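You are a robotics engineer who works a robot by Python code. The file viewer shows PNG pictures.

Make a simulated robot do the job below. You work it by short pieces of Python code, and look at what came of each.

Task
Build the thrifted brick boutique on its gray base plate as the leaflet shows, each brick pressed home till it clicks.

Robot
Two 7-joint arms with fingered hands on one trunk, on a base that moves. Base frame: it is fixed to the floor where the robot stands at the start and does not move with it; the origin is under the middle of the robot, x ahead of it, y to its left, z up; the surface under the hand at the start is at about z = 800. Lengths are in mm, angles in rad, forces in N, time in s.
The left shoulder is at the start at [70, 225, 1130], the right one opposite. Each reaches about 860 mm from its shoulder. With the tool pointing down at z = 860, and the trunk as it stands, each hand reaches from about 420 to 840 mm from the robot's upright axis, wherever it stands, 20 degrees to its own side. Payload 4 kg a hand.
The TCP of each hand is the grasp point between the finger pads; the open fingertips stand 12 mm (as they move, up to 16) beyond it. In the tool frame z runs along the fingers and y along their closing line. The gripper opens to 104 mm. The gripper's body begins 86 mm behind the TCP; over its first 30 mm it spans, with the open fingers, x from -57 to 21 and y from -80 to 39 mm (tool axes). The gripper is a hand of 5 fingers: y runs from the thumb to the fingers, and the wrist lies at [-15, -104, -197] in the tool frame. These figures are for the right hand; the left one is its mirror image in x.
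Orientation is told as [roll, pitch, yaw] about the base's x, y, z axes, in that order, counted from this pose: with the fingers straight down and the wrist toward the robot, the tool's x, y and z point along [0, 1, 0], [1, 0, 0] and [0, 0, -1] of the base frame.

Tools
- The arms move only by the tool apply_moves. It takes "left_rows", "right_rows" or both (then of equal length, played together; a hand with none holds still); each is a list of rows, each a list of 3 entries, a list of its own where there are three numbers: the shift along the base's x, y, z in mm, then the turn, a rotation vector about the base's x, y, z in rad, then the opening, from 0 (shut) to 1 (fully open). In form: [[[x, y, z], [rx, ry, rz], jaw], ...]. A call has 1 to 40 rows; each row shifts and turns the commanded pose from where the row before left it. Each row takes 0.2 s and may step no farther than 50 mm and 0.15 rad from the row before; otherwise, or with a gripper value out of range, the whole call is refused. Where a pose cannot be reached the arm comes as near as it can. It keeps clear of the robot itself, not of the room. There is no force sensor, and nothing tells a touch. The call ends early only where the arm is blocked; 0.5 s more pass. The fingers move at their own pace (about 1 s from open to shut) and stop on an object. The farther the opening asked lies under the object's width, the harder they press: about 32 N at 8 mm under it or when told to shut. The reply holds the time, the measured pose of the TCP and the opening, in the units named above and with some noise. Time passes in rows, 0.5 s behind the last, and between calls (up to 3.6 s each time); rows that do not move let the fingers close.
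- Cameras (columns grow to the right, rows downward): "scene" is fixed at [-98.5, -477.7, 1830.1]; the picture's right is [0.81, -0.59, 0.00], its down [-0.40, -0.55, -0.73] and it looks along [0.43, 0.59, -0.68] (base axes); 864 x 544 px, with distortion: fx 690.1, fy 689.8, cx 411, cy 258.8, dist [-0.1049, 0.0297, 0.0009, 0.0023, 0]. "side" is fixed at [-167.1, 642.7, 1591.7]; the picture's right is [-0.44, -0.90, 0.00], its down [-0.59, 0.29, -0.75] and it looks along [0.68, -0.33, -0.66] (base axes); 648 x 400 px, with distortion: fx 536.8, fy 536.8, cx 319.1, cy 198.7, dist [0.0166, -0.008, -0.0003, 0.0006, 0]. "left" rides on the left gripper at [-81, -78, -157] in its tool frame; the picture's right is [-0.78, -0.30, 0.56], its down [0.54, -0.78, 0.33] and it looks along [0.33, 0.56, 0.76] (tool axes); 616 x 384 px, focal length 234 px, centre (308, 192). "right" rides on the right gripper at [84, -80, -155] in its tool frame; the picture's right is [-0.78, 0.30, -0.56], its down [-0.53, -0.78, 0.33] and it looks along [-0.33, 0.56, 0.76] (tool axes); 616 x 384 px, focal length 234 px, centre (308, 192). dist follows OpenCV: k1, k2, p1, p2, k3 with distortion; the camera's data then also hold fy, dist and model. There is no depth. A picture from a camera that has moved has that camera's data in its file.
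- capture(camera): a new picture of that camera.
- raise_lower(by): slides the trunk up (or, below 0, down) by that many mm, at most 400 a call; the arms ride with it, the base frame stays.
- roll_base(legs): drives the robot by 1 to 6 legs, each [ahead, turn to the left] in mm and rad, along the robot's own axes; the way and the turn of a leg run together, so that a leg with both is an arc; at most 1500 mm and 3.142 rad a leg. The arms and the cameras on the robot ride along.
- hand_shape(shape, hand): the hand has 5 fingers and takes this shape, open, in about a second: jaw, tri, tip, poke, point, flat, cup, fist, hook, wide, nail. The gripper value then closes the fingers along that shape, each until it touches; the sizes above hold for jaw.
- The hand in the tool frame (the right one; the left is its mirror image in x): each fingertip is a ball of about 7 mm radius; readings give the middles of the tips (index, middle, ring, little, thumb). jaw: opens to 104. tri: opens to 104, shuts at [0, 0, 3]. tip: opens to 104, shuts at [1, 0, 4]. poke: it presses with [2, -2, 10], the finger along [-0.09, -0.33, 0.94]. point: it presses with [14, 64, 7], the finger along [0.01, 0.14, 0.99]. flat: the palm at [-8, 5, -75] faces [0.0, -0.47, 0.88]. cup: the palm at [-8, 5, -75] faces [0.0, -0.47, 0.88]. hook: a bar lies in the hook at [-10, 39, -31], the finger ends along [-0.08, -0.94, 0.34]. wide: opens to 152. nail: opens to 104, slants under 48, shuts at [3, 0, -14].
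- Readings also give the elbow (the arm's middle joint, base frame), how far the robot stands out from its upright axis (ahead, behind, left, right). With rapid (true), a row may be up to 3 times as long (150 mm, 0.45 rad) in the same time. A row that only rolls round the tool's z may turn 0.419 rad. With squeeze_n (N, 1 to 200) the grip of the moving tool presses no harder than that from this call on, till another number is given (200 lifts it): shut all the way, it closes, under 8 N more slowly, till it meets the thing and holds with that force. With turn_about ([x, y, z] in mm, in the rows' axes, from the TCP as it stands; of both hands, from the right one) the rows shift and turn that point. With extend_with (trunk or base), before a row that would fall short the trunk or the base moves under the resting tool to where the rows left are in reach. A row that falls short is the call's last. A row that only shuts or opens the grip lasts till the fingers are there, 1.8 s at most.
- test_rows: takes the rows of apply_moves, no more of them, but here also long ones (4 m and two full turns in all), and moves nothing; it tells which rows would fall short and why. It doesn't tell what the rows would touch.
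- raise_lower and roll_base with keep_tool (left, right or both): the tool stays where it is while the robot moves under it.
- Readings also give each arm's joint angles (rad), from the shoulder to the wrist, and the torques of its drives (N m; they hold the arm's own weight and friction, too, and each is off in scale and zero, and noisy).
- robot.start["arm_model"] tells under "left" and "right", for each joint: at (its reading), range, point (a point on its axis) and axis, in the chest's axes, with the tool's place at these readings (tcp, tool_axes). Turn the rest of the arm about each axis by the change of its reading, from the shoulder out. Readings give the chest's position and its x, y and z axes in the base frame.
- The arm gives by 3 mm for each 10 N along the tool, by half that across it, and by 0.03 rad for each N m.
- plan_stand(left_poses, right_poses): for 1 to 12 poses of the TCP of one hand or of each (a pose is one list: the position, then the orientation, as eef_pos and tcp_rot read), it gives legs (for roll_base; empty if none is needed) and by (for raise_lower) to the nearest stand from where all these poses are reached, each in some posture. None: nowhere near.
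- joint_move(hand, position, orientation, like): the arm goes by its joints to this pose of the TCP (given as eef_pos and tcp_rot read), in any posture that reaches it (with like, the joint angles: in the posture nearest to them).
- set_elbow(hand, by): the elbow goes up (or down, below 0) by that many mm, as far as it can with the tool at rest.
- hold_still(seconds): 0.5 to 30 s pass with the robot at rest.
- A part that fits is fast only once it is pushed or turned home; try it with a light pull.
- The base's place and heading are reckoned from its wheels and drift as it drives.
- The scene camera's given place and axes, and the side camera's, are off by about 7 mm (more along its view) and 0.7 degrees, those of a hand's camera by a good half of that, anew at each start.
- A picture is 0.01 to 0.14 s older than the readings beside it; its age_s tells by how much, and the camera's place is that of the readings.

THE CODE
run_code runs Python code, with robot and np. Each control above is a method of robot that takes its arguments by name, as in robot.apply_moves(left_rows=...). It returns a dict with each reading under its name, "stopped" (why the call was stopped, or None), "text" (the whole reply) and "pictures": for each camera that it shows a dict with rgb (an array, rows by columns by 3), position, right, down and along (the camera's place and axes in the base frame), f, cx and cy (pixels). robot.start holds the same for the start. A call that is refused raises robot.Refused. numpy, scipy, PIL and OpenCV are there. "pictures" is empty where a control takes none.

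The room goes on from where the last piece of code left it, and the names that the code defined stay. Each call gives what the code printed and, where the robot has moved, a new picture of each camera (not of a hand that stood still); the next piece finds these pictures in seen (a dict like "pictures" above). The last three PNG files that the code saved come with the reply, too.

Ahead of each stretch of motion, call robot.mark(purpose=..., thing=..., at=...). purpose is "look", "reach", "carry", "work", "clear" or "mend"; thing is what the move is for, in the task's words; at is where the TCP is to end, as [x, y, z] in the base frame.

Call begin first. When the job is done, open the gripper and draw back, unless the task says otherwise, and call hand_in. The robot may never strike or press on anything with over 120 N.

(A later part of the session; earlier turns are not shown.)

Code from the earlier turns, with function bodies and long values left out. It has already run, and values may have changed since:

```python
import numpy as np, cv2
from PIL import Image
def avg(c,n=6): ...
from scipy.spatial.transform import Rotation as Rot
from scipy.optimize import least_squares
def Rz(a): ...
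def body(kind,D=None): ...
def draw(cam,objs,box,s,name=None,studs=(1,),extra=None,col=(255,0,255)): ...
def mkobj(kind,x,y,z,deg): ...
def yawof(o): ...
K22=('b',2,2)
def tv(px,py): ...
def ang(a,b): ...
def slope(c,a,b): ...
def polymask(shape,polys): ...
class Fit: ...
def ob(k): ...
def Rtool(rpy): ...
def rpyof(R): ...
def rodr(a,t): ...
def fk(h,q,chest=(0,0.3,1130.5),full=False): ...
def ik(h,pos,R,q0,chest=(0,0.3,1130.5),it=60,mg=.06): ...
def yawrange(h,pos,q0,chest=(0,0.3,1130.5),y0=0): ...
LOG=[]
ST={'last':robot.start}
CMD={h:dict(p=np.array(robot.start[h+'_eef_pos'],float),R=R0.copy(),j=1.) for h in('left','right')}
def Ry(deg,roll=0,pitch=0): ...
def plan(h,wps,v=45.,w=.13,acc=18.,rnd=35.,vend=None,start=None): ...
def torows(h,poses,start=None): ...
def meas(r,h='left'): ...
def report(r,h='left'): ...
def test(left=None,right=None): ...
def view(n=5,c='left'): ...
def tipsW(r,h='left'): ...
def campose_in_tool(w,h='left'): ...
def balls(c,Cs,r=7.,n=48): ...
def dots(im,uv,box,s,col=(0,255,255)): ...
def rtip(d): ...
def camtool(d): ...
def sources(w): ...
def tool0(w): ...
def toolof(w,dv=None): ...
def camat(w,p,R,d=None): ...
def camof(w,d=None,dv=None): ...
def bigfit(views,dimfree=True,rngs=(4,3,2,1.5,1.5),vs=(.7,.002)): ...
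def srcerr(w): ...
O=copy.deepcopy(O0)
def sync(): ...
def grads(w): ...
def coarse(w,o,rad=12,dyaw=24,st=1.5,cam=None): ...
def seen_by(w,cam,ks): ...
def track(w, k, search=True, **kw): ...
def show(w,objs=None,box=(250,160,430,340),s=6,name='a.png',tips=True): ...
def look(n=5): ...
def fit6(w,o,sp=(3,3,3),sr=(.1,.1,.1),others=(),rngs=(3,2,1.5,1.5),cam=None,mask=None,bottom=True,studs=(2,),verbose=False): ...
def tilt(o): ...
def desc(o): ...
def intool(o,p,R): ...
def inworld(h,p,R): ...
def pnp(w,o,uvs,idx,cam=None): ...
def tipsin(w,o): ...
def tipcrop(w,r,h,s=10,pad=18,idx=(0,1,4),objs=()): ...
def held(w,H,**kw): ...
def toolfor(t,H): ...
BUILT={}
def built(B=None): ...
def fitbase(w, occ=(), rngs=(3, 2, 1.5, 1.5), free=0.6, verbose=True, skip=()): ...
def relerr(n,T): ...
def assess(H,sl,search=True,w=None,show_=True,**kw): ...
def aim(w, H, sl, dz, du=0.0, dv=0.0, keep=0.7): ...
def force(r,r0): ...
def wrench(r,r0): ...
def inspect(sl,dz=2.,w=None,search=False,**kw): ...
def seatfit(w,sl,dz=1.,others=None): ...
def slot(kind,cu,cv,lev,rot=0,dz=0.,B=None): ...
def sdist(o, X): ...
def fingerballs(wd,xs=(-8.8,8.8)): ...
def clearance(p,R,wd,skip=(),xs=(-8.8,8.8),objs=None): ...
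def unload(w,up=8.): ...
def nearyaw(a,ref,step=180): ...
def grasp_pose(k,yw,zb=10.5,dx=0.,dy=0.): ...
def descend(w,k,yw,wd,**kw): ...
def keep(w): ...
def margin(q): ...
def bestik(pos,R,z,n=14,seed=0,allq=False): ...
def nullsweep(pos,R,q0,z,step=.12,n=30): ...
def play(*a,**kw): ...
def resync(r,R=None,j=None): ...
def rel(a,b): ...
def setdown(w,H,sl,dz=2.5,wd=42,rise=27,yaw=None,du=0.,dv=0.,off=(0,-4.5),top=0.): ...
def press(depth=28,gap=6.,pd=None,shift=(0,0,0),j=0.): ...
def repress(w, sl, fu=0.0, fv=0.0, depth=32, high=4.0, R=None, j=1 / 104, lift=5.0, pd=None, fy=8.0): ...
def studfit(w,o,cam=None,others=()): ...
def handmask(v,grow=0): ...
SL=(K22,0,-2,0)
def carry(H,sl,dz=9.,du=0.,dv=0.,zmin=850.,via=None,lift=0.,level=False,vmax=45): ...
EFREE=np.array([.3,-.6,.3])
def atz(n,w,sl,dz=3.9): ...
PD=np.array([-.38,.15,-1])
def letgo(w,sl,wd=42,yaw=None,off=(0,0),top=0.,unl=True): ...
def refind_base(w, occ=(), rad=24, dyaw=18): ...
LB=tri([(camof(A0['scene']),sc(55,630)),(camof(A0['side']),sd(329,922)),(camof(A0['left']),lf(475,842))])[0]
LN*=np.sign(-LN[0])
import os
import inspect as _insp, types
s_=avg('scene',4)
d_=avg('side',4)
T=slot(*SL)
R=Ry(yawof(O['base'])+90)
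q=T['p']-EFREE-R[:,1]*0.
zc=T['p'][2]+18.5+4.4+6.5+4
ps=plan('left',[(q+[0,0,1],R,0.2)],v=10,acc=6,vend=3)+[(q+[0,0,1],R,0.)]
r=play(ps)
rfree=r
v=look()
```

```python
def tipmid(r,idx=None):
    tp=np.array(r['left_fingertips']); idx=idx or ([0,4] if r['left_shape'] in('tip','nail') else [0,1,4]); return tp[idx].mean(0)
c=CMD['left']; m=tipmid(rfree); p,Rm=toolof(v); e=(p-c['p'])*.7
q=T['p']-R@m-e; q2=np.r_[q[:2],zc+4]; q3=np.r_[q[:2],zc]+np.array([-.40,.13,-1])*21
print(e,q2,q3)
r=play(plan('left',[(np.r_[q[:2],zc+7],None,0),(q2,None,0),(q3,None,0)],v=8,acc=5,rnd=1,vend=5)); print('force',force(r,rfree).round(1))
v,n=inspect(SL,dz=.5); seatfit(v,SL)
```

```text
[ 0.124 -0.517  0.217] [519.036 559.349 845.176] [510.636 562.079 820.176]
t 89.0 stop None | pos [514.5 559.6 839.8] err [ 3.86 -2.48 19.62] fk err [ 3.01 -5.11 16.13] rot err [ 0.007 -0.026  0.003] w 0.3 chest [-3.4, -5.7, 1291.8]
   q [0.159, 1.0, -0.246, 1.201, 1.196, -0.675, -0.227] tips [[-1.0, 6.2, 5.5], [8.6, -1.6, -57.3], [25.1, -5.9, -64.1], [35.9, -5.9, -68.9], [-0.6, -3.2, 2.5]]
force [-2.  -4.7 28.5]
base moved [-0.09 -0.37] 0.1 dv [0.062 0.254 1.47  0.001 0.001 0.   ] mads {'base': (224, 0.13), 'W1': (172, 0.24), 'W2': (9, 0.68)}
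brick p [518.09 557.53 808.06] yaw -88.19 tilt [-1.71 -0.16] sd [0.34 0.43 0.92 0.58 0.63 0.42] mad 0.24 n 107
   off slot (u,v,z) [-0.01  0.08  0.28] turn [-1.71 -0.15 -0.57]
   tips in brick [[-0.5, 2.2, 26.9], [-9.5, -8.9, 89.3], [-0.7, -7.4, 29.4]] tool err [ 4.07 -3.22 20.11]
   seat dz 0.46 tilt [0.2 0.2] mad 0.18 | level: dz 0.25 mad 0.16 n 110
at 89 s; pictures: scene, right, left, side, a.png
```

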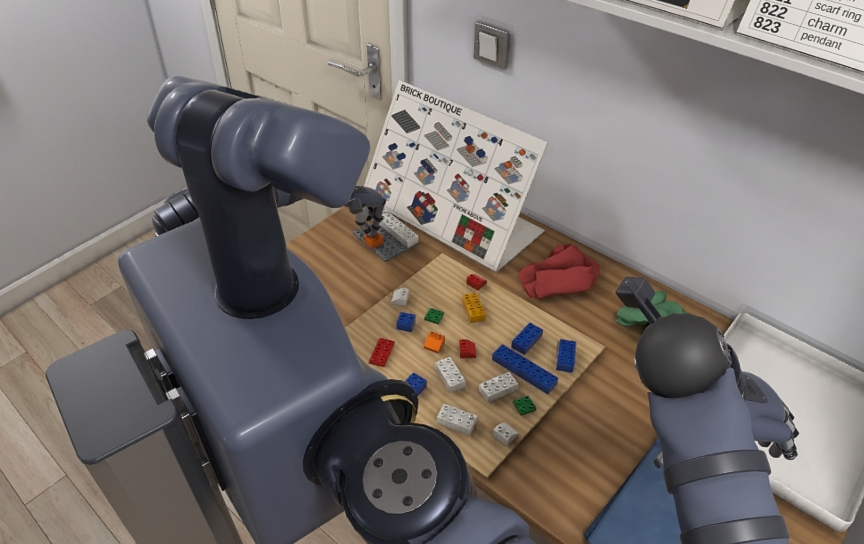

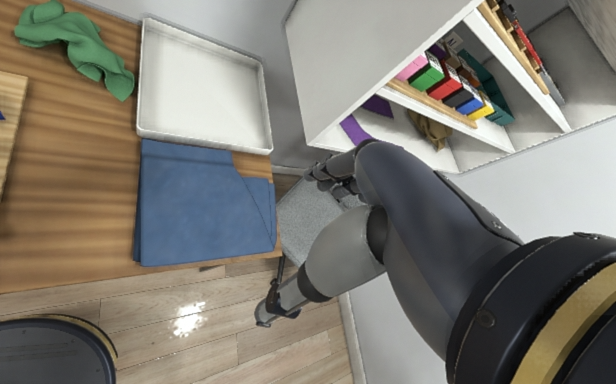

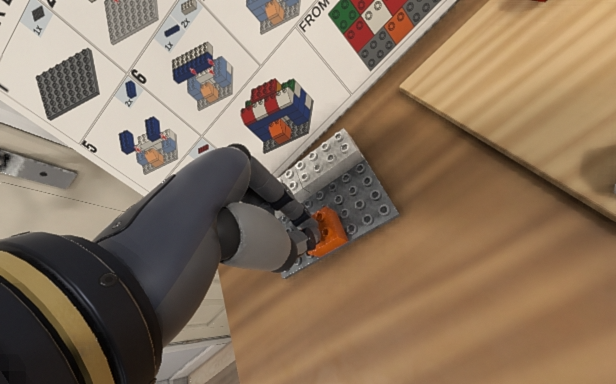

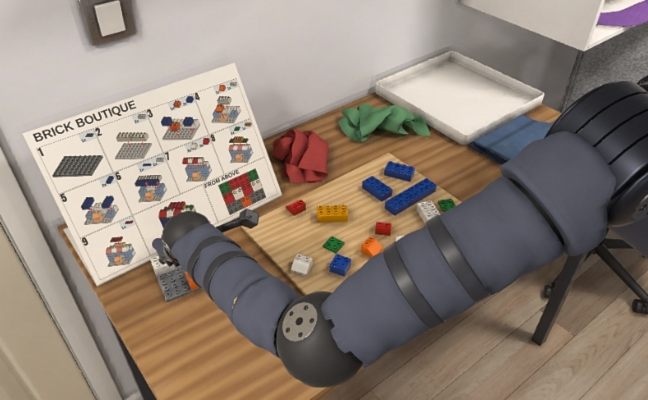

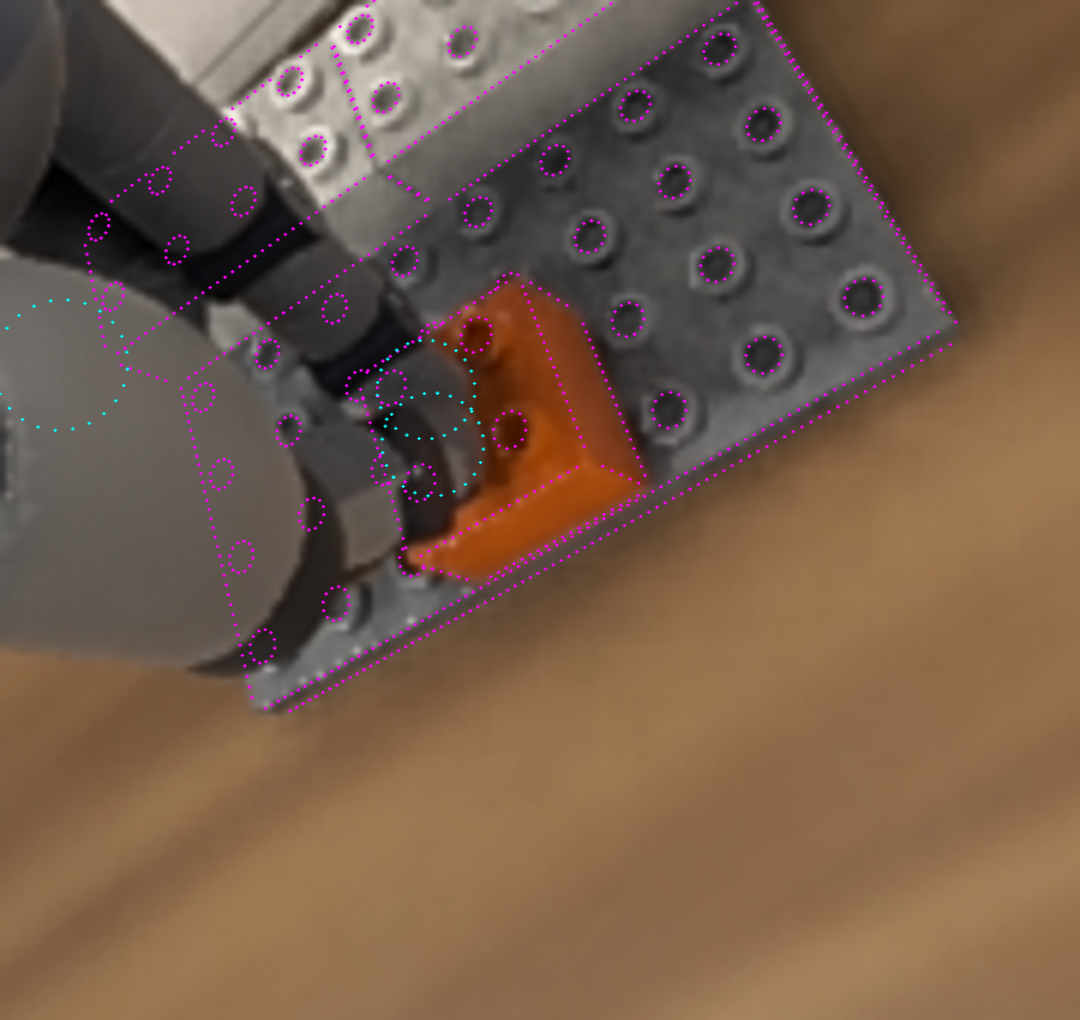

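```python
BUILT['O22']=SL; O['O22']['on']='plate'
print(ST['last']['chest axes'],ST['last']['chest position'])
dat=[]; fr=None
for i,(c,r) in enumerate(LOG):
    if 'left_eef_pos' not in r: continue
    p,R=meas(r); e=p-c['left']['p']
    if np.linalg.norm(e)<2.2: fr=r
    elif fr is not None and e[2]>5:
        F=force(r,fr); er=Rot.from_matrix(R@c['left']['R'].T).as_rotvec()
        print(i,r['t'],'yaw',round(np.degrees(r['left_tcp_rot'][2])),'e',e.round(1),'er',er.round(3),'F',F.round(1),'chest',r['chest position'],np.array(r['chest axes'])[2].round(4),'dist',round(np.linalg.norm(p-meas(fr)[0])))
        dat.append((r,e,er,F))
```

```text
[[1.0, -0.0004, 0.0031], [0.0004, 1.0, 0.0042], [-0.0031, -0.0042, 1.0]] [-3.4, -5.7, 1291.8]
1 4.9 yaw -22 e [ 1.7 -5.7 12. ] er [ 0.002  0.002 -0.002] F [-3.5 -0.  22.9] chest [-2.6, -1.2, 1132.7] [-0.002 -0.002  1.   ] dist 58
18 28.6 yaw 21 e [ 3.  -1.6  5.4] er [-0.    -0.006 -0.005] F [ 0.6 -1.9  6.8] chest [-0.7, -1.0, 1131.1] [-0.001 -0.001  1.   ] dist 2
19 29.2 yaw 21 e [ 4.1 -3.2  8.2] er [-0.002 -0.009 -0.007] F [ 1.  -2.7 12.4] chest [-1.7, -1.5, 1129.6] [-0.001 -0.002  1.   ] dist 6
20 29.9 yaw 21 e [ 5.2 -6.5 14.4] er [-0.003 -0.01  -0.007] F [-0.4 -5.3 23.2] chest [-3.4, -3.9, 1130.0] [-0.002 -0.003  1.   ] dist 7
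21 30.7 yaw 21 e [ 6.7 -8.5 22.4] er [-0.002 -0.014 -0.003] F [-2.  -5.1 37.3] chest [-3.5, -4.0, 1132.3] [-0.004 -0.004  1.   ] dist 7
23 36.1 yaw 12 e [ 5.2 -2.5 10.8] er [-0.001 -0.022 -0.003] F [ 5.4 -0.5 14.1] chest [-0.7, -0.9, 1130.9] [-0.001 -0.002  1.   ] dist 8
24 37.0 yaw 12 e [ 8.2 -5.5 17.7] er [-0.007 -0.035 -0.004] F [ 6.7 -0.5 24.1] chest [-2.4, -2.1, 1132.0] [-0.002 -0.003  1.   ] dist 10
25 39.7 yaw 12 e [ 6.8 -6.1 13.9] er [-0.006 -0.029 -0.004] F [ 2.7 -2.8 23.2] chest [-2.3, -3.0, 1130.6] [-0.002 -0.003  1.   ] dist 19
26 40.3 yaw 12 e [10.3 -8.5 22.7] er [-0.006 -0.042 -0.008] F [ 1.4 -4.5 37.8] chest [-2.5, -4.8, 1131.1] [-0.003 -0.004  1.   ] dist 19
28 44.0 yaw 16 e [-3.2  0.2 17.7] er [-0.002  0.001 -0.   ] F [ 1.2  0.1 -1.5] chest [-0.3, -0.7, 1129.9] [0. 0. 1.] dist 22
29 46.1 yaw 16 e [ 1.7 -0.4  5. ] er [ 0.    -0.005 -0.   ] F [4.  1.1 5.3] chest [-0.9, 0.1, 1111.6] [-0.001 -0.     1.   ] dist 35
33 56.1 yaw 12 e [ 9.3 -6.1 20.6] er [-0.005 -0.035 -0.001] F [ 1.2 -5.6 33.5] chest [-2.1, -5.1, 1111.5] [-0.002 -0.004  1.   ] dist 14
34 58.9 yaw 12 e [11.4 -6.9 25.8] er [-0.002 -0.04  -0.003] F [-0.5 -5.5 43.8] chest [-2.6, -5.6, 1111.6] [-0.003 -0.005  1.   ] dist 13
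35 61.9 yaw 12 e [ 9.4 -6.1 19.4] er [-0.005 -0.038 -0.001] F [ 1.9 -2.6 31.9] chest [-1.4, -2.6, 1111.4] [-0.002 -0.004  1.   ] dist 7
42 82.0 yaw 13 e [ 3.2 -1.   7.6] er [-0.003 -0.013 -0.005] F [ 3.4 -1.8  8.9] chest [0.3, -3.4, 1290.9] [-0.001 -0.001  1.   ] dist 7
45 89.0 yaw 2 e [ 3.9 -2.5 19.6] er [ 0.007 -0.026  0.003] F [-2.  -4.7 28.5] chest [-3.4, -5.7, 1291.8] [-0.003 -0.004  1.   ] dist 13
at 89 s; pictures: none, as the robot has not moved
```

```python
def cmat(q,chest,c,kt,off=(0,0,10.)):
    p,R,P,A=fk('left',q,chest,True); x=p+R@np.array(off); Jv=np.cross(A,x-P); Jt=np.cross(A,p-P)
    S=lambda r:np.array([[0,-r[2],r[1]],[r[2],0,-r[0]],[-r[1],r[0],0]])
    Cr=A.T@np.diag(c)@Jv/1000+kt*np.diag([1,1,.3])@S(x)/1000
    Cp=Jt.T@np.diag(c)@Jv/1000-S(p)@(kt*np.diag([1,1,.3])@S(x))/1000
    Cx=Jv.T@np.diag(c)@Jv/1000-S(x)@(kt*np.diag([1,1,.3])@S(x))/1000
    return Cp,Cr,Cx
D2=[d for d in dat if d[3][2]>8 and d[0]['t']>10]
def rs_(x):
    c=np.exp(x[:7]); kt=np.exp(x[7]); out=[]
    for i,(r,e,er,F) in enumerate(D2):
        dF=x[8+3*i:11+3*i]; Cp,Cr,_=cmat(r['left_joint angles'],r['chest position'],c,kt)
        out+=[(Cp@(F+dF)-(e-EFREE))/.8,(Cr@(F+dF)-er)/.004,dF/(1+.04*F[2])]
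    return np.concatenate(out+[(x[:8]-x0[:8])/[1,1,1,1,1,1,1,.2],[(x[0]-x[1])/.5,(x[2]-x[3])/.5,(x[4]-x[5])/.4,(x[5]-x[6])/.4]])
x0=np.r_[np.log([3e-4,3e-4,5e-4,5e-4,8e-3,8e-3,8e-3,2e-4]),np.zeros(3*len(D2))]
s=least_squares(rs_,x0); CQ=np.exp(s.x[:7]); KT=np.exp(s.x[7]); print((CQ*1e3).round(2),KT*1e3,np.sqrt(np.mean(s.fun**2)))
for i,(r,e,er,F) in enumerate(D2):
    Cp,Cr,Cx=cmat(r['left_joint angles'],r['chest position'],CQ,KT); print(r['t'],(Cp@F).round(1),e.round(1),(Cr@F).round(3),er.round(3),'per N',Cx[:,2].round(2))
q=np.array(ST['last']['left_joint angles'])
for pos in[(530,510,840),(528,606,840)]:
  qq=q
  for yw in (2,20,47,70,92):
    qq,ok=ik('left',np.array(pos,float),Ry(yw),qq,(0,0,1291.7),it=150,mg=.1); print(pos,yw,ok,qq.round(2),cmat(qq,(0,0,1291.7),CQ,KT)[2][:,2].round(2))
```

```text
[1.01 0.61 1.02 0.95 2.33 1.45 2.3 ] 0.22955255627554333 1.1262784794492917
29.2 [ 3.7 -3.4  7.7] [ 4.1 -3.2  8.2] [ 0.    -0.015 -0.003] [-0.002 -0.009 -0.007] per N [ 0.24 -0.14  0.57]
29.9 [ 5.8 -6.2 13.8] [ 5.2 -6.5 14.4] [ 0.001 -0.026 -0.005] [-0.003 -0.01  -0.007] per N [ 0.24 -0.14  0.57]
30.7 [ 8.4 -7.9 21.2] [ 6.7 -8.5 22.4] [ 0.002 -0.04  -0.006] [-0.002 -0.014 -0.003] per N [ 0.24 -0.14  0.56]
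36.1 [ 6.  -3.   9.6] [ 5.2 -2.5 10.8] [ 0.001 -0.02  -0.003] [-0.001 -0.022 -0.003] per N [ 0.24 -0.15  0.58]
37.0 [ 9.  -4.6 15.8] [ 8.2 -5.5 17.7] [ 0.002 -0.033 -0.004] [-0.007 -0.035 -0.004] per N [ 0.25 -0.15  0.58]
39.7 [ 7.1 -5.2 14.2] [ 6.8 -6.1 13.9] [ 0.002 -0.029 -0.004] [-0.006 -0.029 -0.004] per N [ 0.25 -0.15  0.57]
40.3 [10.  -8.  22.5] [10.3 -8.5 22.7] [ 0.003 -0.045 -0.006] [-0.006 -0.042 -0.008] per N [ 0.25 -0.15  0.57]
56.1 [ 8.9 -7.7 21. ] [ 9.3 -6.1 20.6] [ 0.004 -0.041 -0.004] [-0.005 -0.035 -0.001] per N [ 0.24 -0.14  0.6 ]
58.9 [10.5 -9.  26.8] [11.4 -6.9 25.8] [ 0.005 -0.052 -0.004] [-0.002 -0.04  -0.003] per N [ 0.24 -0.14  0.6 ]
61.9 [ 8.5 -6.1 20.2] [ 9.4 -6.1 19.4] [ 0.004 -0.039 -0.002] [-0.005 -0.038 -0.001] per N [ 0.24 -0.14  0.61]
82.0 [ 4.3 -1.3  6. ] [ 3.2 -1.   7.6] [ 0.001 -0.013 -0.   ] [-0.003 -0.013 -0.005] per N [0.27 0.   0.58]
89.0 [ 6.  -2.7 16.1] [ 3.9 -2.5 19.6] [ 0.004 -0.03   0.002] [ 0.007 -0.026  0.003] per N [ 0.25 -0.    0.58]
(530, 510, 840) 2 True [ 0.19  0.98 -0.31  1.33  1.01 -0.73  0.  ] [ 0.25 -0.01  0.57]
(530, 510, 840) 20 True [ 0.16  0.91 -0.26  1.42  0.63 -0.85  0.52] [ 0.24 -0.    0.57]
(530, 510, 840) 47 True [ 0.2   0.76 -0.2   1.45  0.24 -1.16  1.  ] [0.21 0.02 0.55]
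(530, 510, 840) 70 True [ 0.3   0.62 -0.18  1.38  0.03 -1.42  1.29] [0.19 0.03 0.53]
(530, 510, 840) 92 True [ 0.43  0.51 -0.16  1.23 -0.11 -1.61  1.54] [0.16 0.03 0.5 ]
(528, 606, 840) 2 True [ 0.33  0.97 -0.27  0.96  1.33 -0.74 -0.48] [ 0.22 -0.    0.59]
(528, 606, 840) 20 True [ 0.27  1.   -0.33  1.11  0.96 -0.69  0.18] [0.23 0.01 0.6 ]
(528, 606, 840) 47 True [ 0.29  0.91 -0.28  1.19  0.47 -0.94  0.88] [0.21 0.02 0.59]
(528, 606, 840) 70 True [ 0.38  0.79 -0.26  1.14  0.23 -1.2   1.23] [0.18 0.03 0.56]
(528, 606, 840) 92 True [ 0.53  0.68 -0.26  0.98  0.07 -1.41  1.5 ] [0.15 0.03 0.53]
at 89 s; pictures: none, as the robot has not moved
```

```python
B_before=dict(O['base'])
R=CMD['left']['R']
robot.mark(purpose='mend',thing='gray base plate',at=[496.,557.,841.])
ps=plan('left',[((516.5,559.3,836.0),None,0),((492,557.5,836.0),None,0),((494.5,557.5,842),None,0),((494.5,557.5,858),None,0)],v=9,acc=5,rnd=2,vend=8)
r=play(ps)
O['base']=dict(O['base'],p=O['base']['p']+[-22,-1.5,0])
v=look(); refind_base(v,rad=12,dyaw=9); fitbase(v,free=2); fitbase(v); print(O['base']['p'],yawof(O['base']))
seatfit(v,SL,others=[]); show(v,[O['base']]+built(),box=(240,130,440,330),s=5)
```

```text
t 90.9 stop None | pos [495.3 557.9 857.6] err [ 0.8  0.4 -0.4] fk err [0.51 1.57 1.26] rot err [ 0.002 -0.004  0.001] w 0.3 chest [0.4, 0.9, 1292.6]
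   q [0.028, 1.093, -0.19, 1.349, 1.192, -0.684, -0.112] tips [[-2.2, 3.6, 4.1], [8.6, -1.6, -57.3], [25.1, -5.9, -64.1], [35.9, -5.9, -68.9], [0.8, -7.0, 3.2]]
base -> [533.98  555.844 800.676] -93.6199514215849
base moved [-0.7  -0.32] 0.82 dv [ 0.044  0.02  -0.061  0.001  0.    -0.   ] mads {'base': (243, 0.15), 'W1': (177, 0.26), 'W2': (37, 0.22), 'O22': (68, 0.17)}
base moved [-0.03 -0.01] 0.0 dv [ 0.019  0.008 -0.065  0.     0.     0.   ] mads {'base': (243, 0.15), 'W1': (177, 0.26), 'W2': (37, 0.22), 'O22': (68, 0.17)}
[533.25  555.509 800.676] -92.79465300457842
   seat dz 0.54 tilt [0.3 0.3] mad 0.15 | level: dz 0.27 mad 0.14 n 118
at 91 s; pictures: scene, right, left, side, a.png
```

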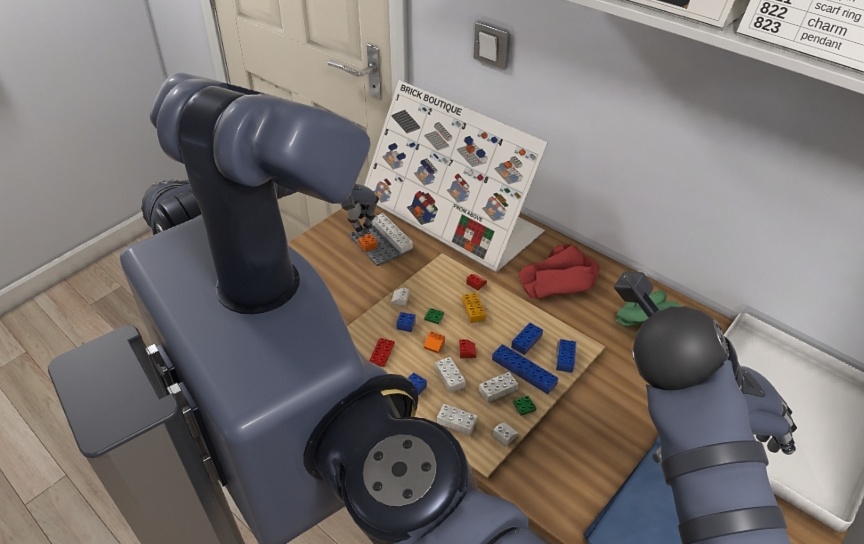

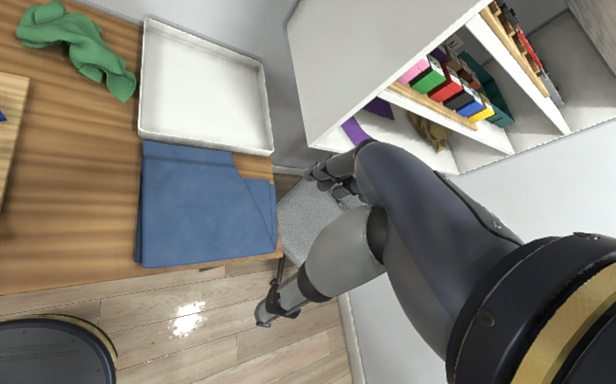

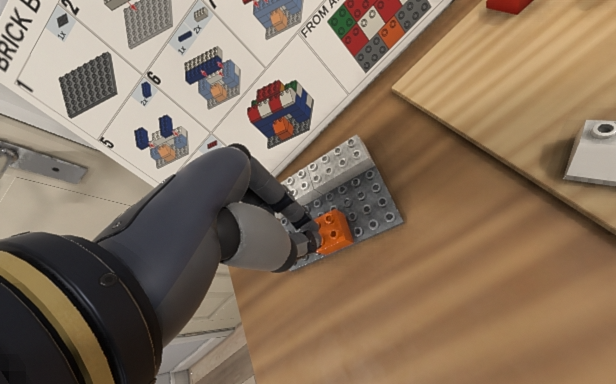

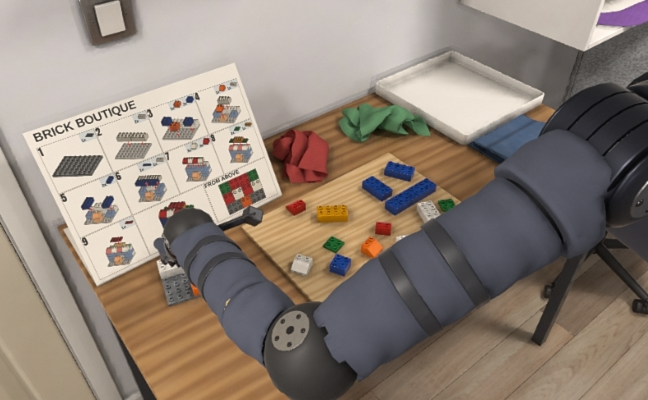

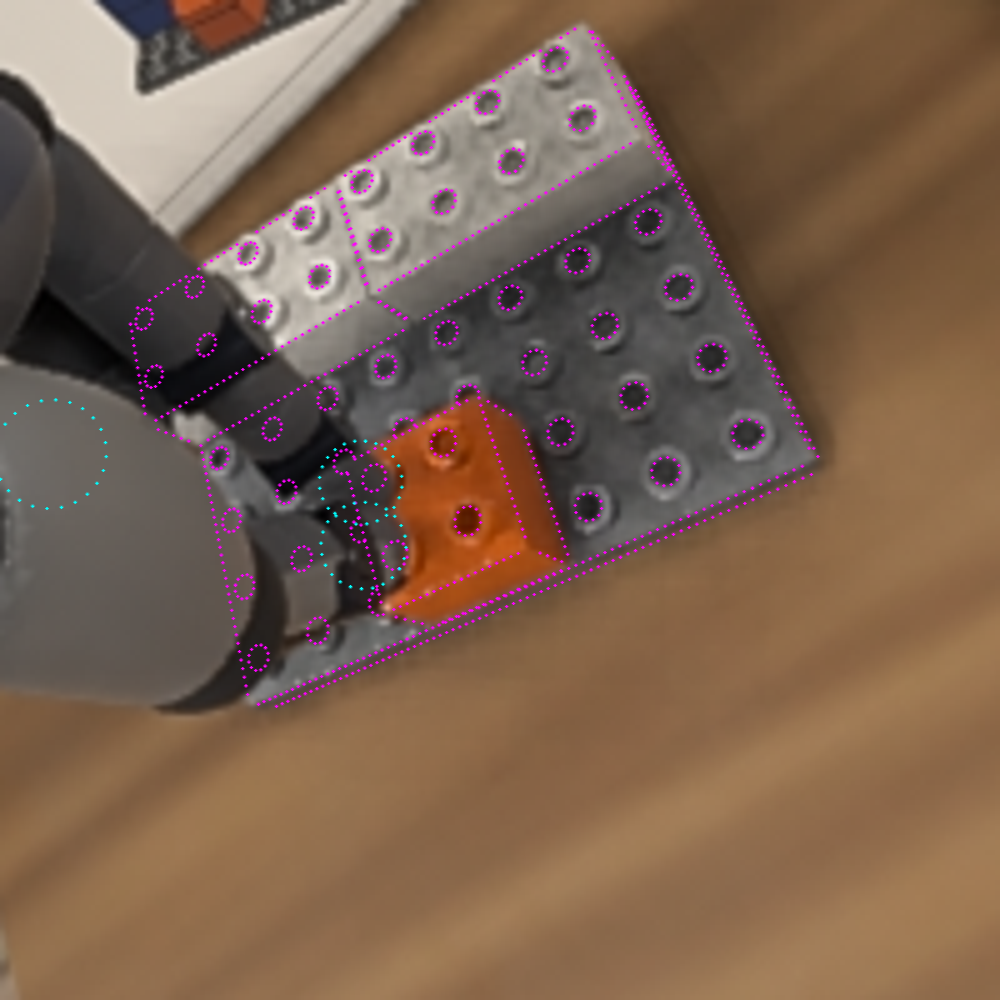

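```python
print([round(float((O['base']['p']+O['base']['R']@[a,48,6]-LB)@LN),1) for a in(-64,64)])
def tohover(k,yw,wd=44,up=30.,zmin=872.,via=(),zb=11.5,vmax=45,dx=0.,dy=0.,first=None,run=True):
    g,R=grasp_pose(k,yw,zb=zb,dx=dx,dy=dy); c=CMD['left']; h=g+[0,0,up]-EFREE; d=(h-c['p'])*[1,1,0]; d/=np.linalg.norm(d); zt=max(zmin,h[2]+8)
    wps=list(first or [])
    p0=wps[-1][0] if wps else c['p']
    wps+=[(np.r_[(p0+d*25)[:2],max(zt,p0[2]+4)],None,None)]+list(via)+[(np.r_[(h-d*20)[:2],max(h[2]+12,zmin-6)],R,wd/104),(h,None,None)]
    pl=plan('left',wps,v=vmax,acc=14,rnd=22,vend=5); print('rows',len(pl),'clear',clearance(g,R,wd,skip=(k,)))
    t=robot.test_rows(left_rows=torows('left',pl[:40]))['text']; print(t[:300])
    if run:
        robot.mark(purpose='reach',thing=NAMES[k],at=[float(a) for a in g]); return play(pl)
    return pl
NAMES=dict(B22a='blue 2x2 brick',B22b='blue 2x2 brick',OS='orange slope brick',W3='white 2x4 brick',W4='white 2x4 brick',W5='white 2x4 brick',B24a='blue 2x4 brick',B24b='blue 2x4 brick',B28='blue 2x8 brick',RS1='red slope brick',RS2='red slope brick',WS1='white slope brick',WS2='white slope brick',G1='green 2x2 plate',G2='green 2x2 plate',Y='yellow 2x4 brick',RP='red 2x4 plate')
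K='B22a'; YW=nearyaw(yawof(O[K]),39,90); print(YW)
r=tohover(K,YW)
v=look(); track(v,K); show(v,[O[k] for k in O if O[k].get('on','board')=='board' and k!='base'],box=(240,150,420,330))
```

```text
[25.1, 53.9]
38.733408748800215
rows 10 clear {'WS1': 4.7}
every row is in reach
left fingertips at the last pose, as now bent (base frame): [[431.0, 305.0, 851.0], [419.0, 310.0, 912.0], [406.0, 320.0, 919.0], [399.0, 328.0, 924.0], [420.0, 301.0, 852.0]]
t 93.4 stop None | pos [425.8 303.2 855.6] err [-0.68 -1.07  0.05] fk err [ 0.08 -0.08 -0.71] rot err [-0.    -0.001  0.003] w 44.3 chest [0.1, 0.1, 1289.1]
   q [-0.08, 0.576, -0.326, 2.087, -0.079, -1.522, 1.173] tips [[-0.2, 28.8, 4.5], [8.8, -3.0, -46.8], [25.2, -7.2, -55.8], [36.3, -8.7, -62.0], [0.0, -28.8, 2.4]]
n 1473 mad 0.188
B22a moved [-0.3   0.03] 0.03 now [426.48 303.7  810.35] -51.23 dv [-0.436  0.841  0.766  0.005 -0.     0.001]
  mads {'Y': 0.18, 'W3': 0.23, 'B24a': 0.17, 'G1': 0.15, 'RP': 0.13, 'OS': 0.23, 'RS1': 0.25, 'RS2': 0.32, 'WS1': 0.29, 'B22a': 0.1}
at 93 s; pictures: scene, left, side, a.png
```

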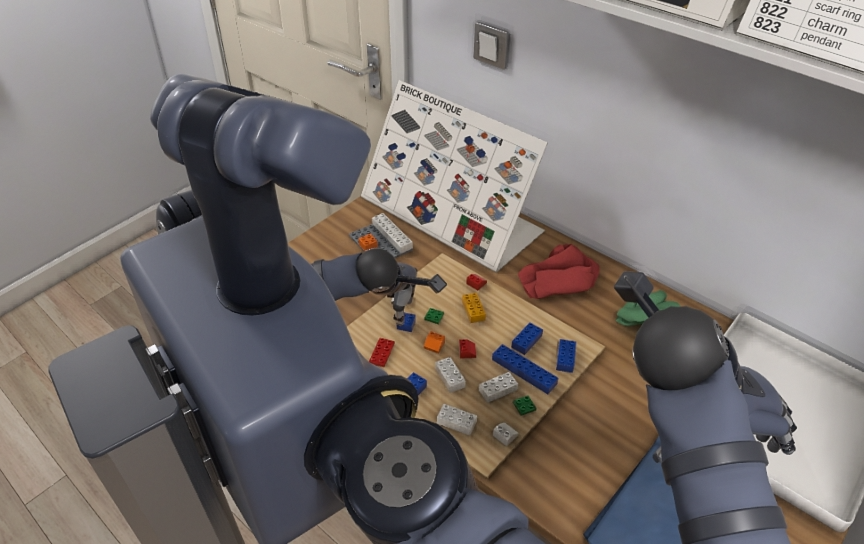

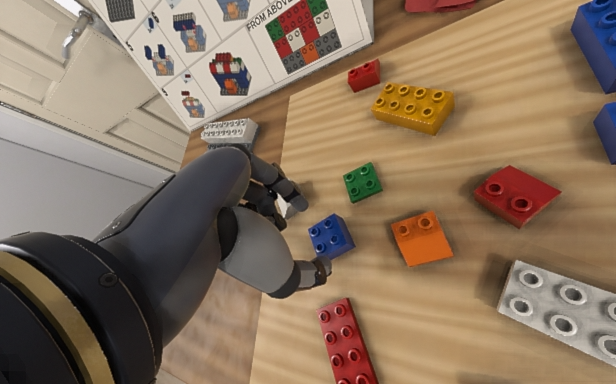

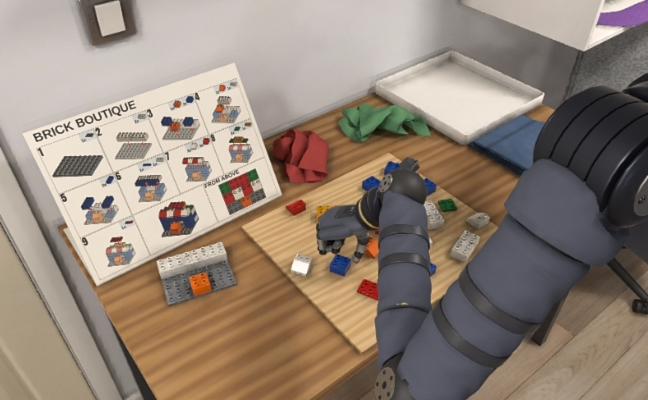

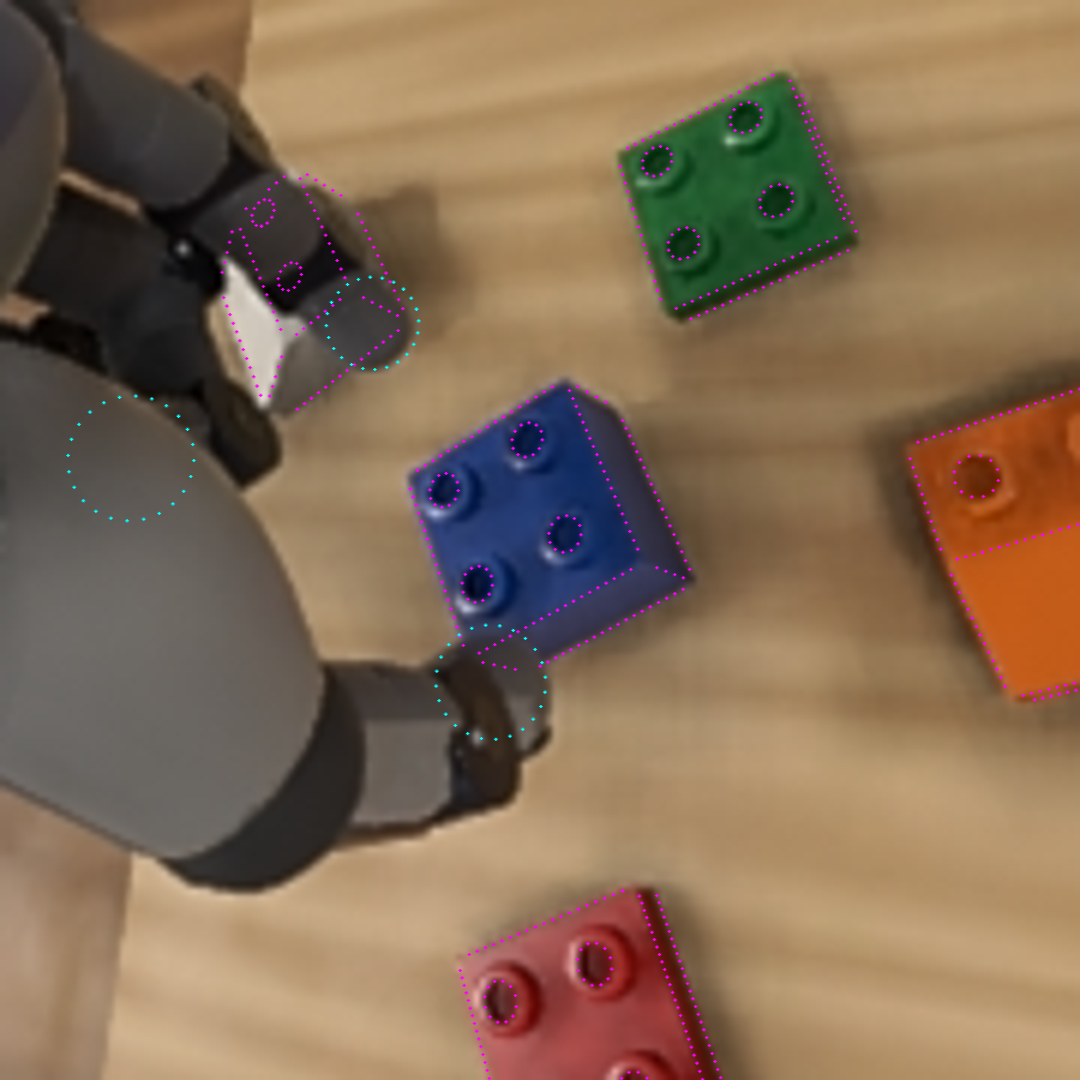

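```python
r=descend(v,K,YW,44,zb=12.)
v=look(); track(v,K,rad=4.5,dyaw=9); print(tipsin(v,O[K])); show(v,[O[k] for k in O if O[k].get('on','board')=='board' and k!='base'],box=(240,150,420,330))
```

```text
clear {'WS1': 4.9}
t 94.7 stop None | pos [426.2 303.3 825.4] err [-0.61 -0.15 -0.73] fk err [-0.06  0.37 -1.27] rot err [ 0.001 -0.     0.003] w 44.3 chest [0.2, -0.0, 1289.5]
   q [-0.093, 0.569, -0.36, 2.007, -0.11, -1.438, 1.211] tips [[-0.2, 28.8, 4.5], [8.8, -3.0, -46.8], [25.2, -7.2, -55.8], [36.3, -8.7, -62.0], [0.0, -28.8, 2.4]]
n 1435 mad 0.174
B22a moved [ 0.13 -0.02] 0.08 now [426.61 303.68 810.35] -51.16 dv [-0.217  0.654  0.952  0.002 -0.001  0.001]
  mads {'Y': 0.13, 'W3': 0.23, 'G1': 0.14, 'RP': 0.12, 'OS': 0.27, 'RS1': 0.23, 'RS2': 0.22, 'B22a': 0.16}
[[-0.2, 28.9, 11.4], [-9.1, -3.0, 62.6], [-0.2, -28.7, 13.4]]
at 95 s; pictures: scene, left, side, a.png
```

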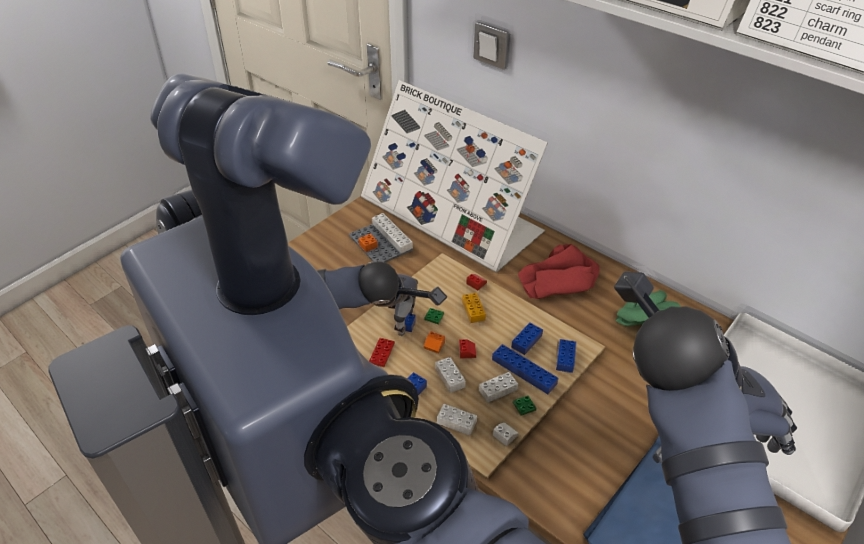

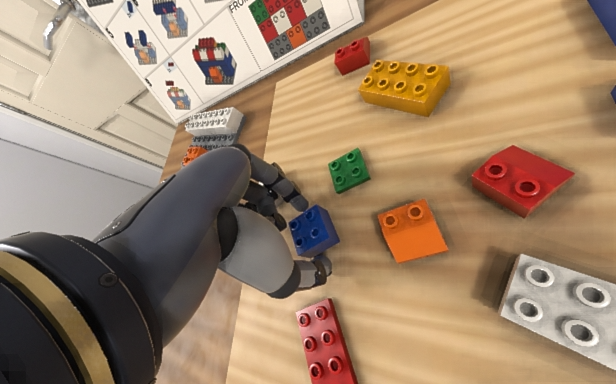

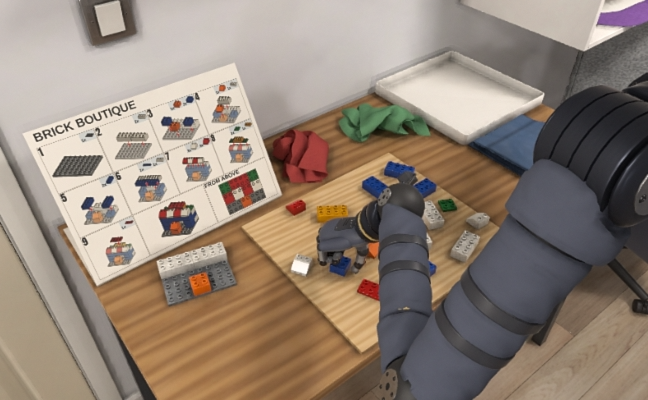

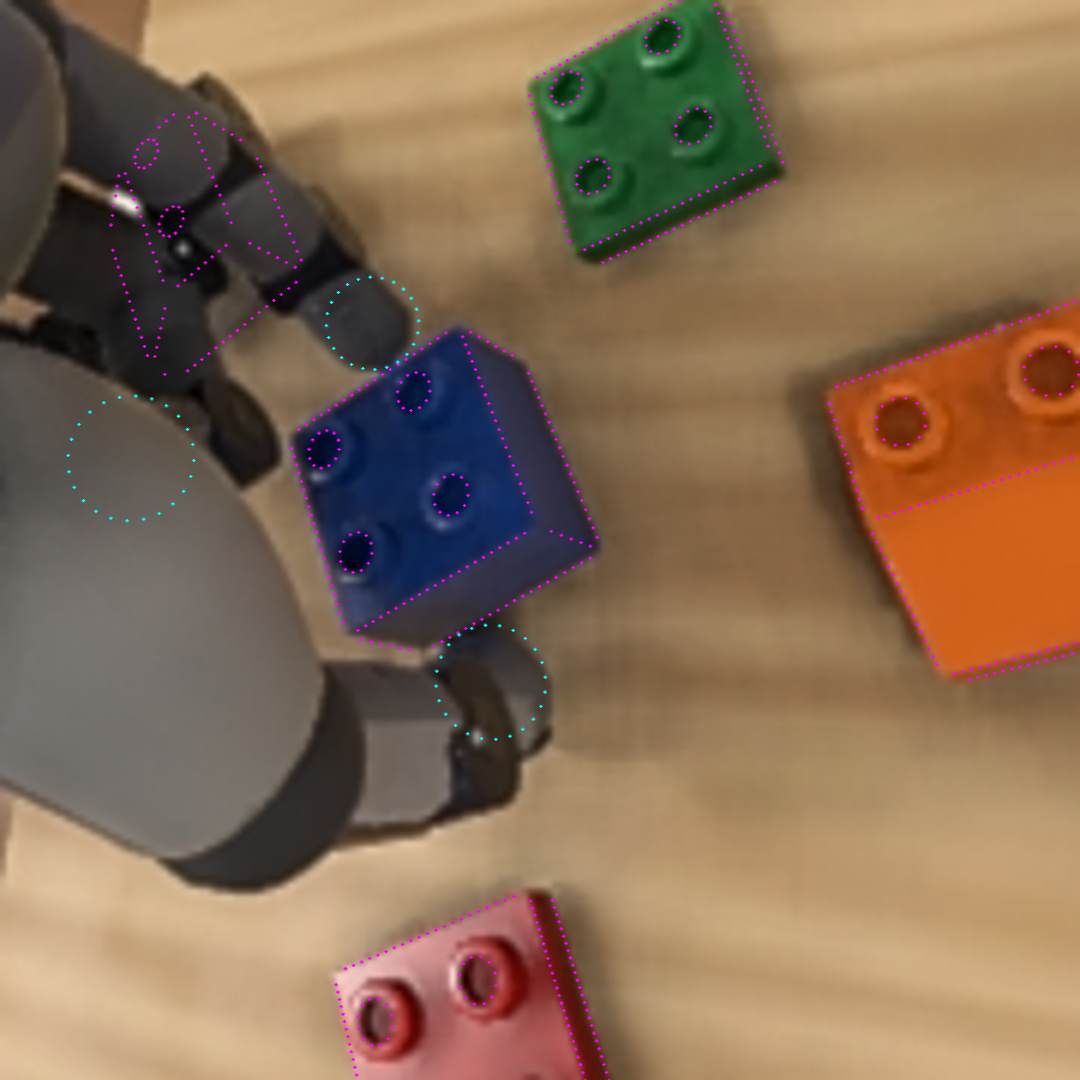

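```python
def grip(k,sq=5,j=0.,**kw):
    c=CMD['left']; p,R=toolof(v); H0=intool(O[k],p,R)
    r=play([(c['p'],c['R'],j)],squeeze_n=sq); O[k]['on']='hand'
    w=look(); w['dv']=v['dv'].copy(); n,h=held(w,H0,**kw); show(w,[n],box=(240,160,420,330)); return w,n,h
v,n,H=grip(K)
```

```text
t 96.0 stop None | pos [427.1 304.4 827.2] err [0.29 0.95 1.07] fk err [ 0.02 -0.19  0.64] rot err [ 0.001 -0.004  0.006] w 17.0 chest [-0.3, -0.1, 1289.6]
   q [-0.091, 0.569, -0.36, 2.011, -0.11, -1.442, 1.21] tips [[-0.1, 18.4, 5.6], [7.2, -2.6, -47.2], [25.2, -7.2, -55.8], [36.3, -8.7, -62.0], [-0.2, -21.2, 3.8]]
held p [426.37 302.5  809.91] yaw -52.07 tilt [-0.3  -0.41] sd [0.29 0.36 0.54 0.56 0.4  0.37] mad 0.09 n 118
   in tool [-1.47 -1.98 18.26] tips in brick [[-1.7, 20.2, 12.9], [-8.3, -1.4, 65.5], [-0.8, -19.4, 14.3]]
at 96 s; pictures: scene, left, side, a.png
```

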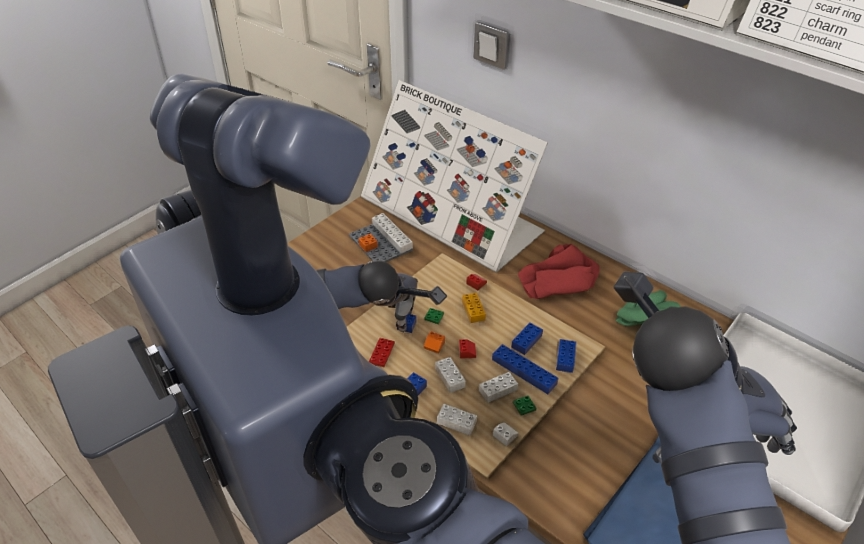

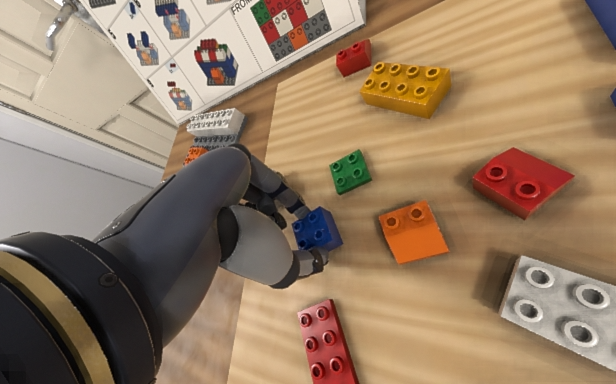

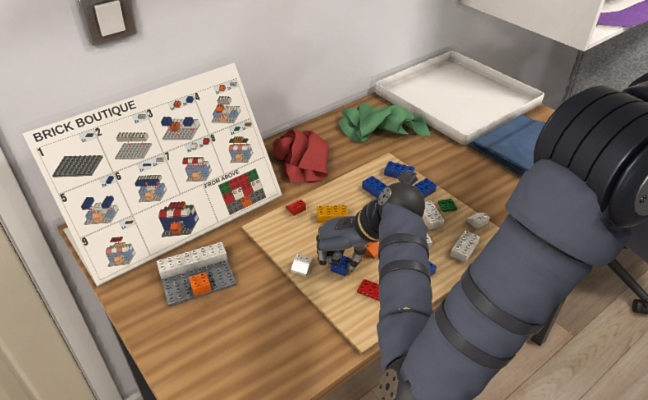

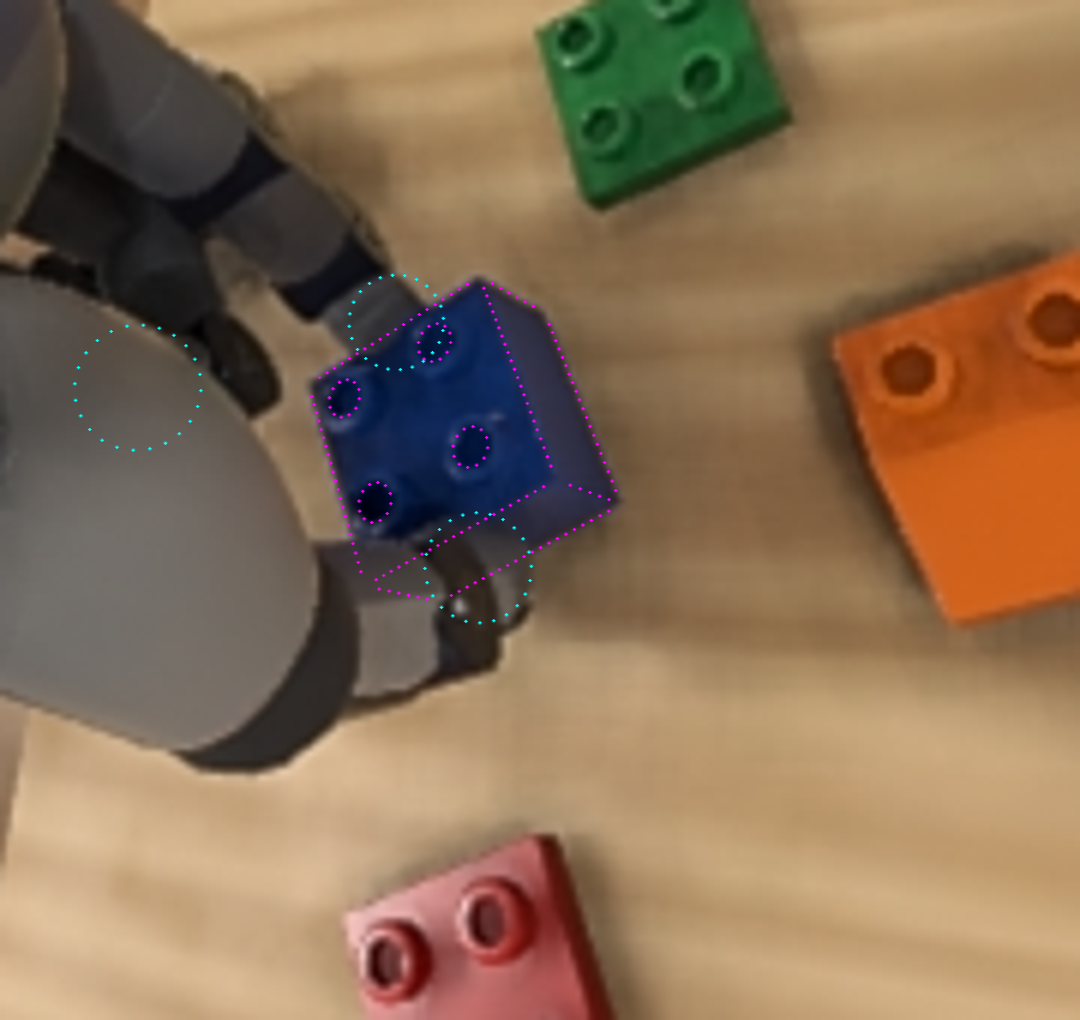

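```python
def relerr(n,T):
    B=O['base']['R']; e=(n['p']-T['p'])@B; a=np.degrees(Rot.from_matrix(n['R']@T['R'].T).as_rotvec()@B)
    print('   off slot, plate axes (u,v,z)',e.round(2),'turn',a.round(2)); return e,a
def atz(n,w,sl,dz=3.9):
    T=slot(*sl); c=camof(w); m=n['p']+[0,0,body(n['kind'])[4]*.8]; d=m-c['position']; q=n['p']+d*((T['p'][2]+dz-n['p'][2])/d[2]); e=(q-T['p'])@O['base']['R']; print('   if it rests at',dz,':',e.round(2)); return e
def aim(w,H,sl,dz,du=0.,dv=0.,keep=.7):
    T=slot(*sl); T['p']=T['p']+O['base']['R']@[du,dv,dz]; g,Rg=toolfor(T,H); p,R=toolof(w); c=w['cmd']
    e=(p-c['p'])*keep; er=Rot.from_matrix(R@c['R'].T).as_rotvec()*keep
    return g-e,Rot.from_rotvec(-er).as_matrix()@Rg
def carry(H,sl,dz=9.,du=0.,dv=0.,zmin=845.,via=None,lift=14.,level=False,vmax=42,back=(0,0),run=True,k=None):
    T=slot(*sl); T['p']=T['p']+O['base']['R']@[du,dv,dz]; g,Rg=toolfor(T,H); c=CMD['left']
    if level: Rg=Ry(np.degrees(rpyof(Rg))[2]); g=T['p']-Rg@H['p']
    g=g-EFREE; zt=max(zmin+H['p'][2],g[2]+14); d=(g-c['p'])*[1,1,0]; d/=np.linalg.norm(d); b=O['base']['R']@[back[0],back[1],0]
    wps=[(c['p']+[0,0,lift+10],None,None),(np.r_[(c['p']+d*20)[:2],zt],None,None)]+(via or [])+[(np.r_[(g+b-d*8)[:2],zt],Rg,None),(g+b*.4+[0,0,min(10,zt-g[2]-2)],None,None),(g,None,None)]
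    pl=plan('left',wps,v=vmax,acc=9,rnd=14,vend=4); print('rows',len(pl),'yaw',np.degrees(rpyof(Rg)).round(1),robot.test_rows(left_rows=torows('left',pl[:40]))['text'][:200])
    if not run: return pl
    robot.mark(purpose='carry',thing=NAMES[k or K],at=[float(a) for a in g-[0,0,dz]]); return play(pl)
SL=(K22,3,0,0,90)
pl=carry(H,SL,dz=10,dv=-3.5,level=True,back=(0,-6),run=False)
for p,R,j in pl: print((p+R@H['p']).round(1),end=' ')
print(np.degrees(rpyof(pl[-1][1])))
```

```text
rows 14 yaw [ 0.   0.  88.3] every row is in reach
left fingertips at the last pose, as now bent (base frame): [[526.0, 528.0, 831.0], [518.0, 507.0, 883.0], [501.0, 504.0, 892.0], [490.0, 503.0, 898.0], [525.0, 489.0, 832.0]]
[426.2 301.1 813.8] [426.7 302.2 827.6] [433.1 315.5 841.9] [442.8 336.5 845. ] [454.5 362.3 845. ] [466.3 388.1 845. ] [478.1 413.9 845. ] [489.8 439.8 845. ] [501.  464.5 845. ] [510.2 484.8 845. ] [517.4 500.  843.3] [523.3 507.  831. ] [526.2 508.4 821.1] [527.1 508.3 817.5] [ 0.     0.    88.318]
at 96 s; pictures: scene, side
```

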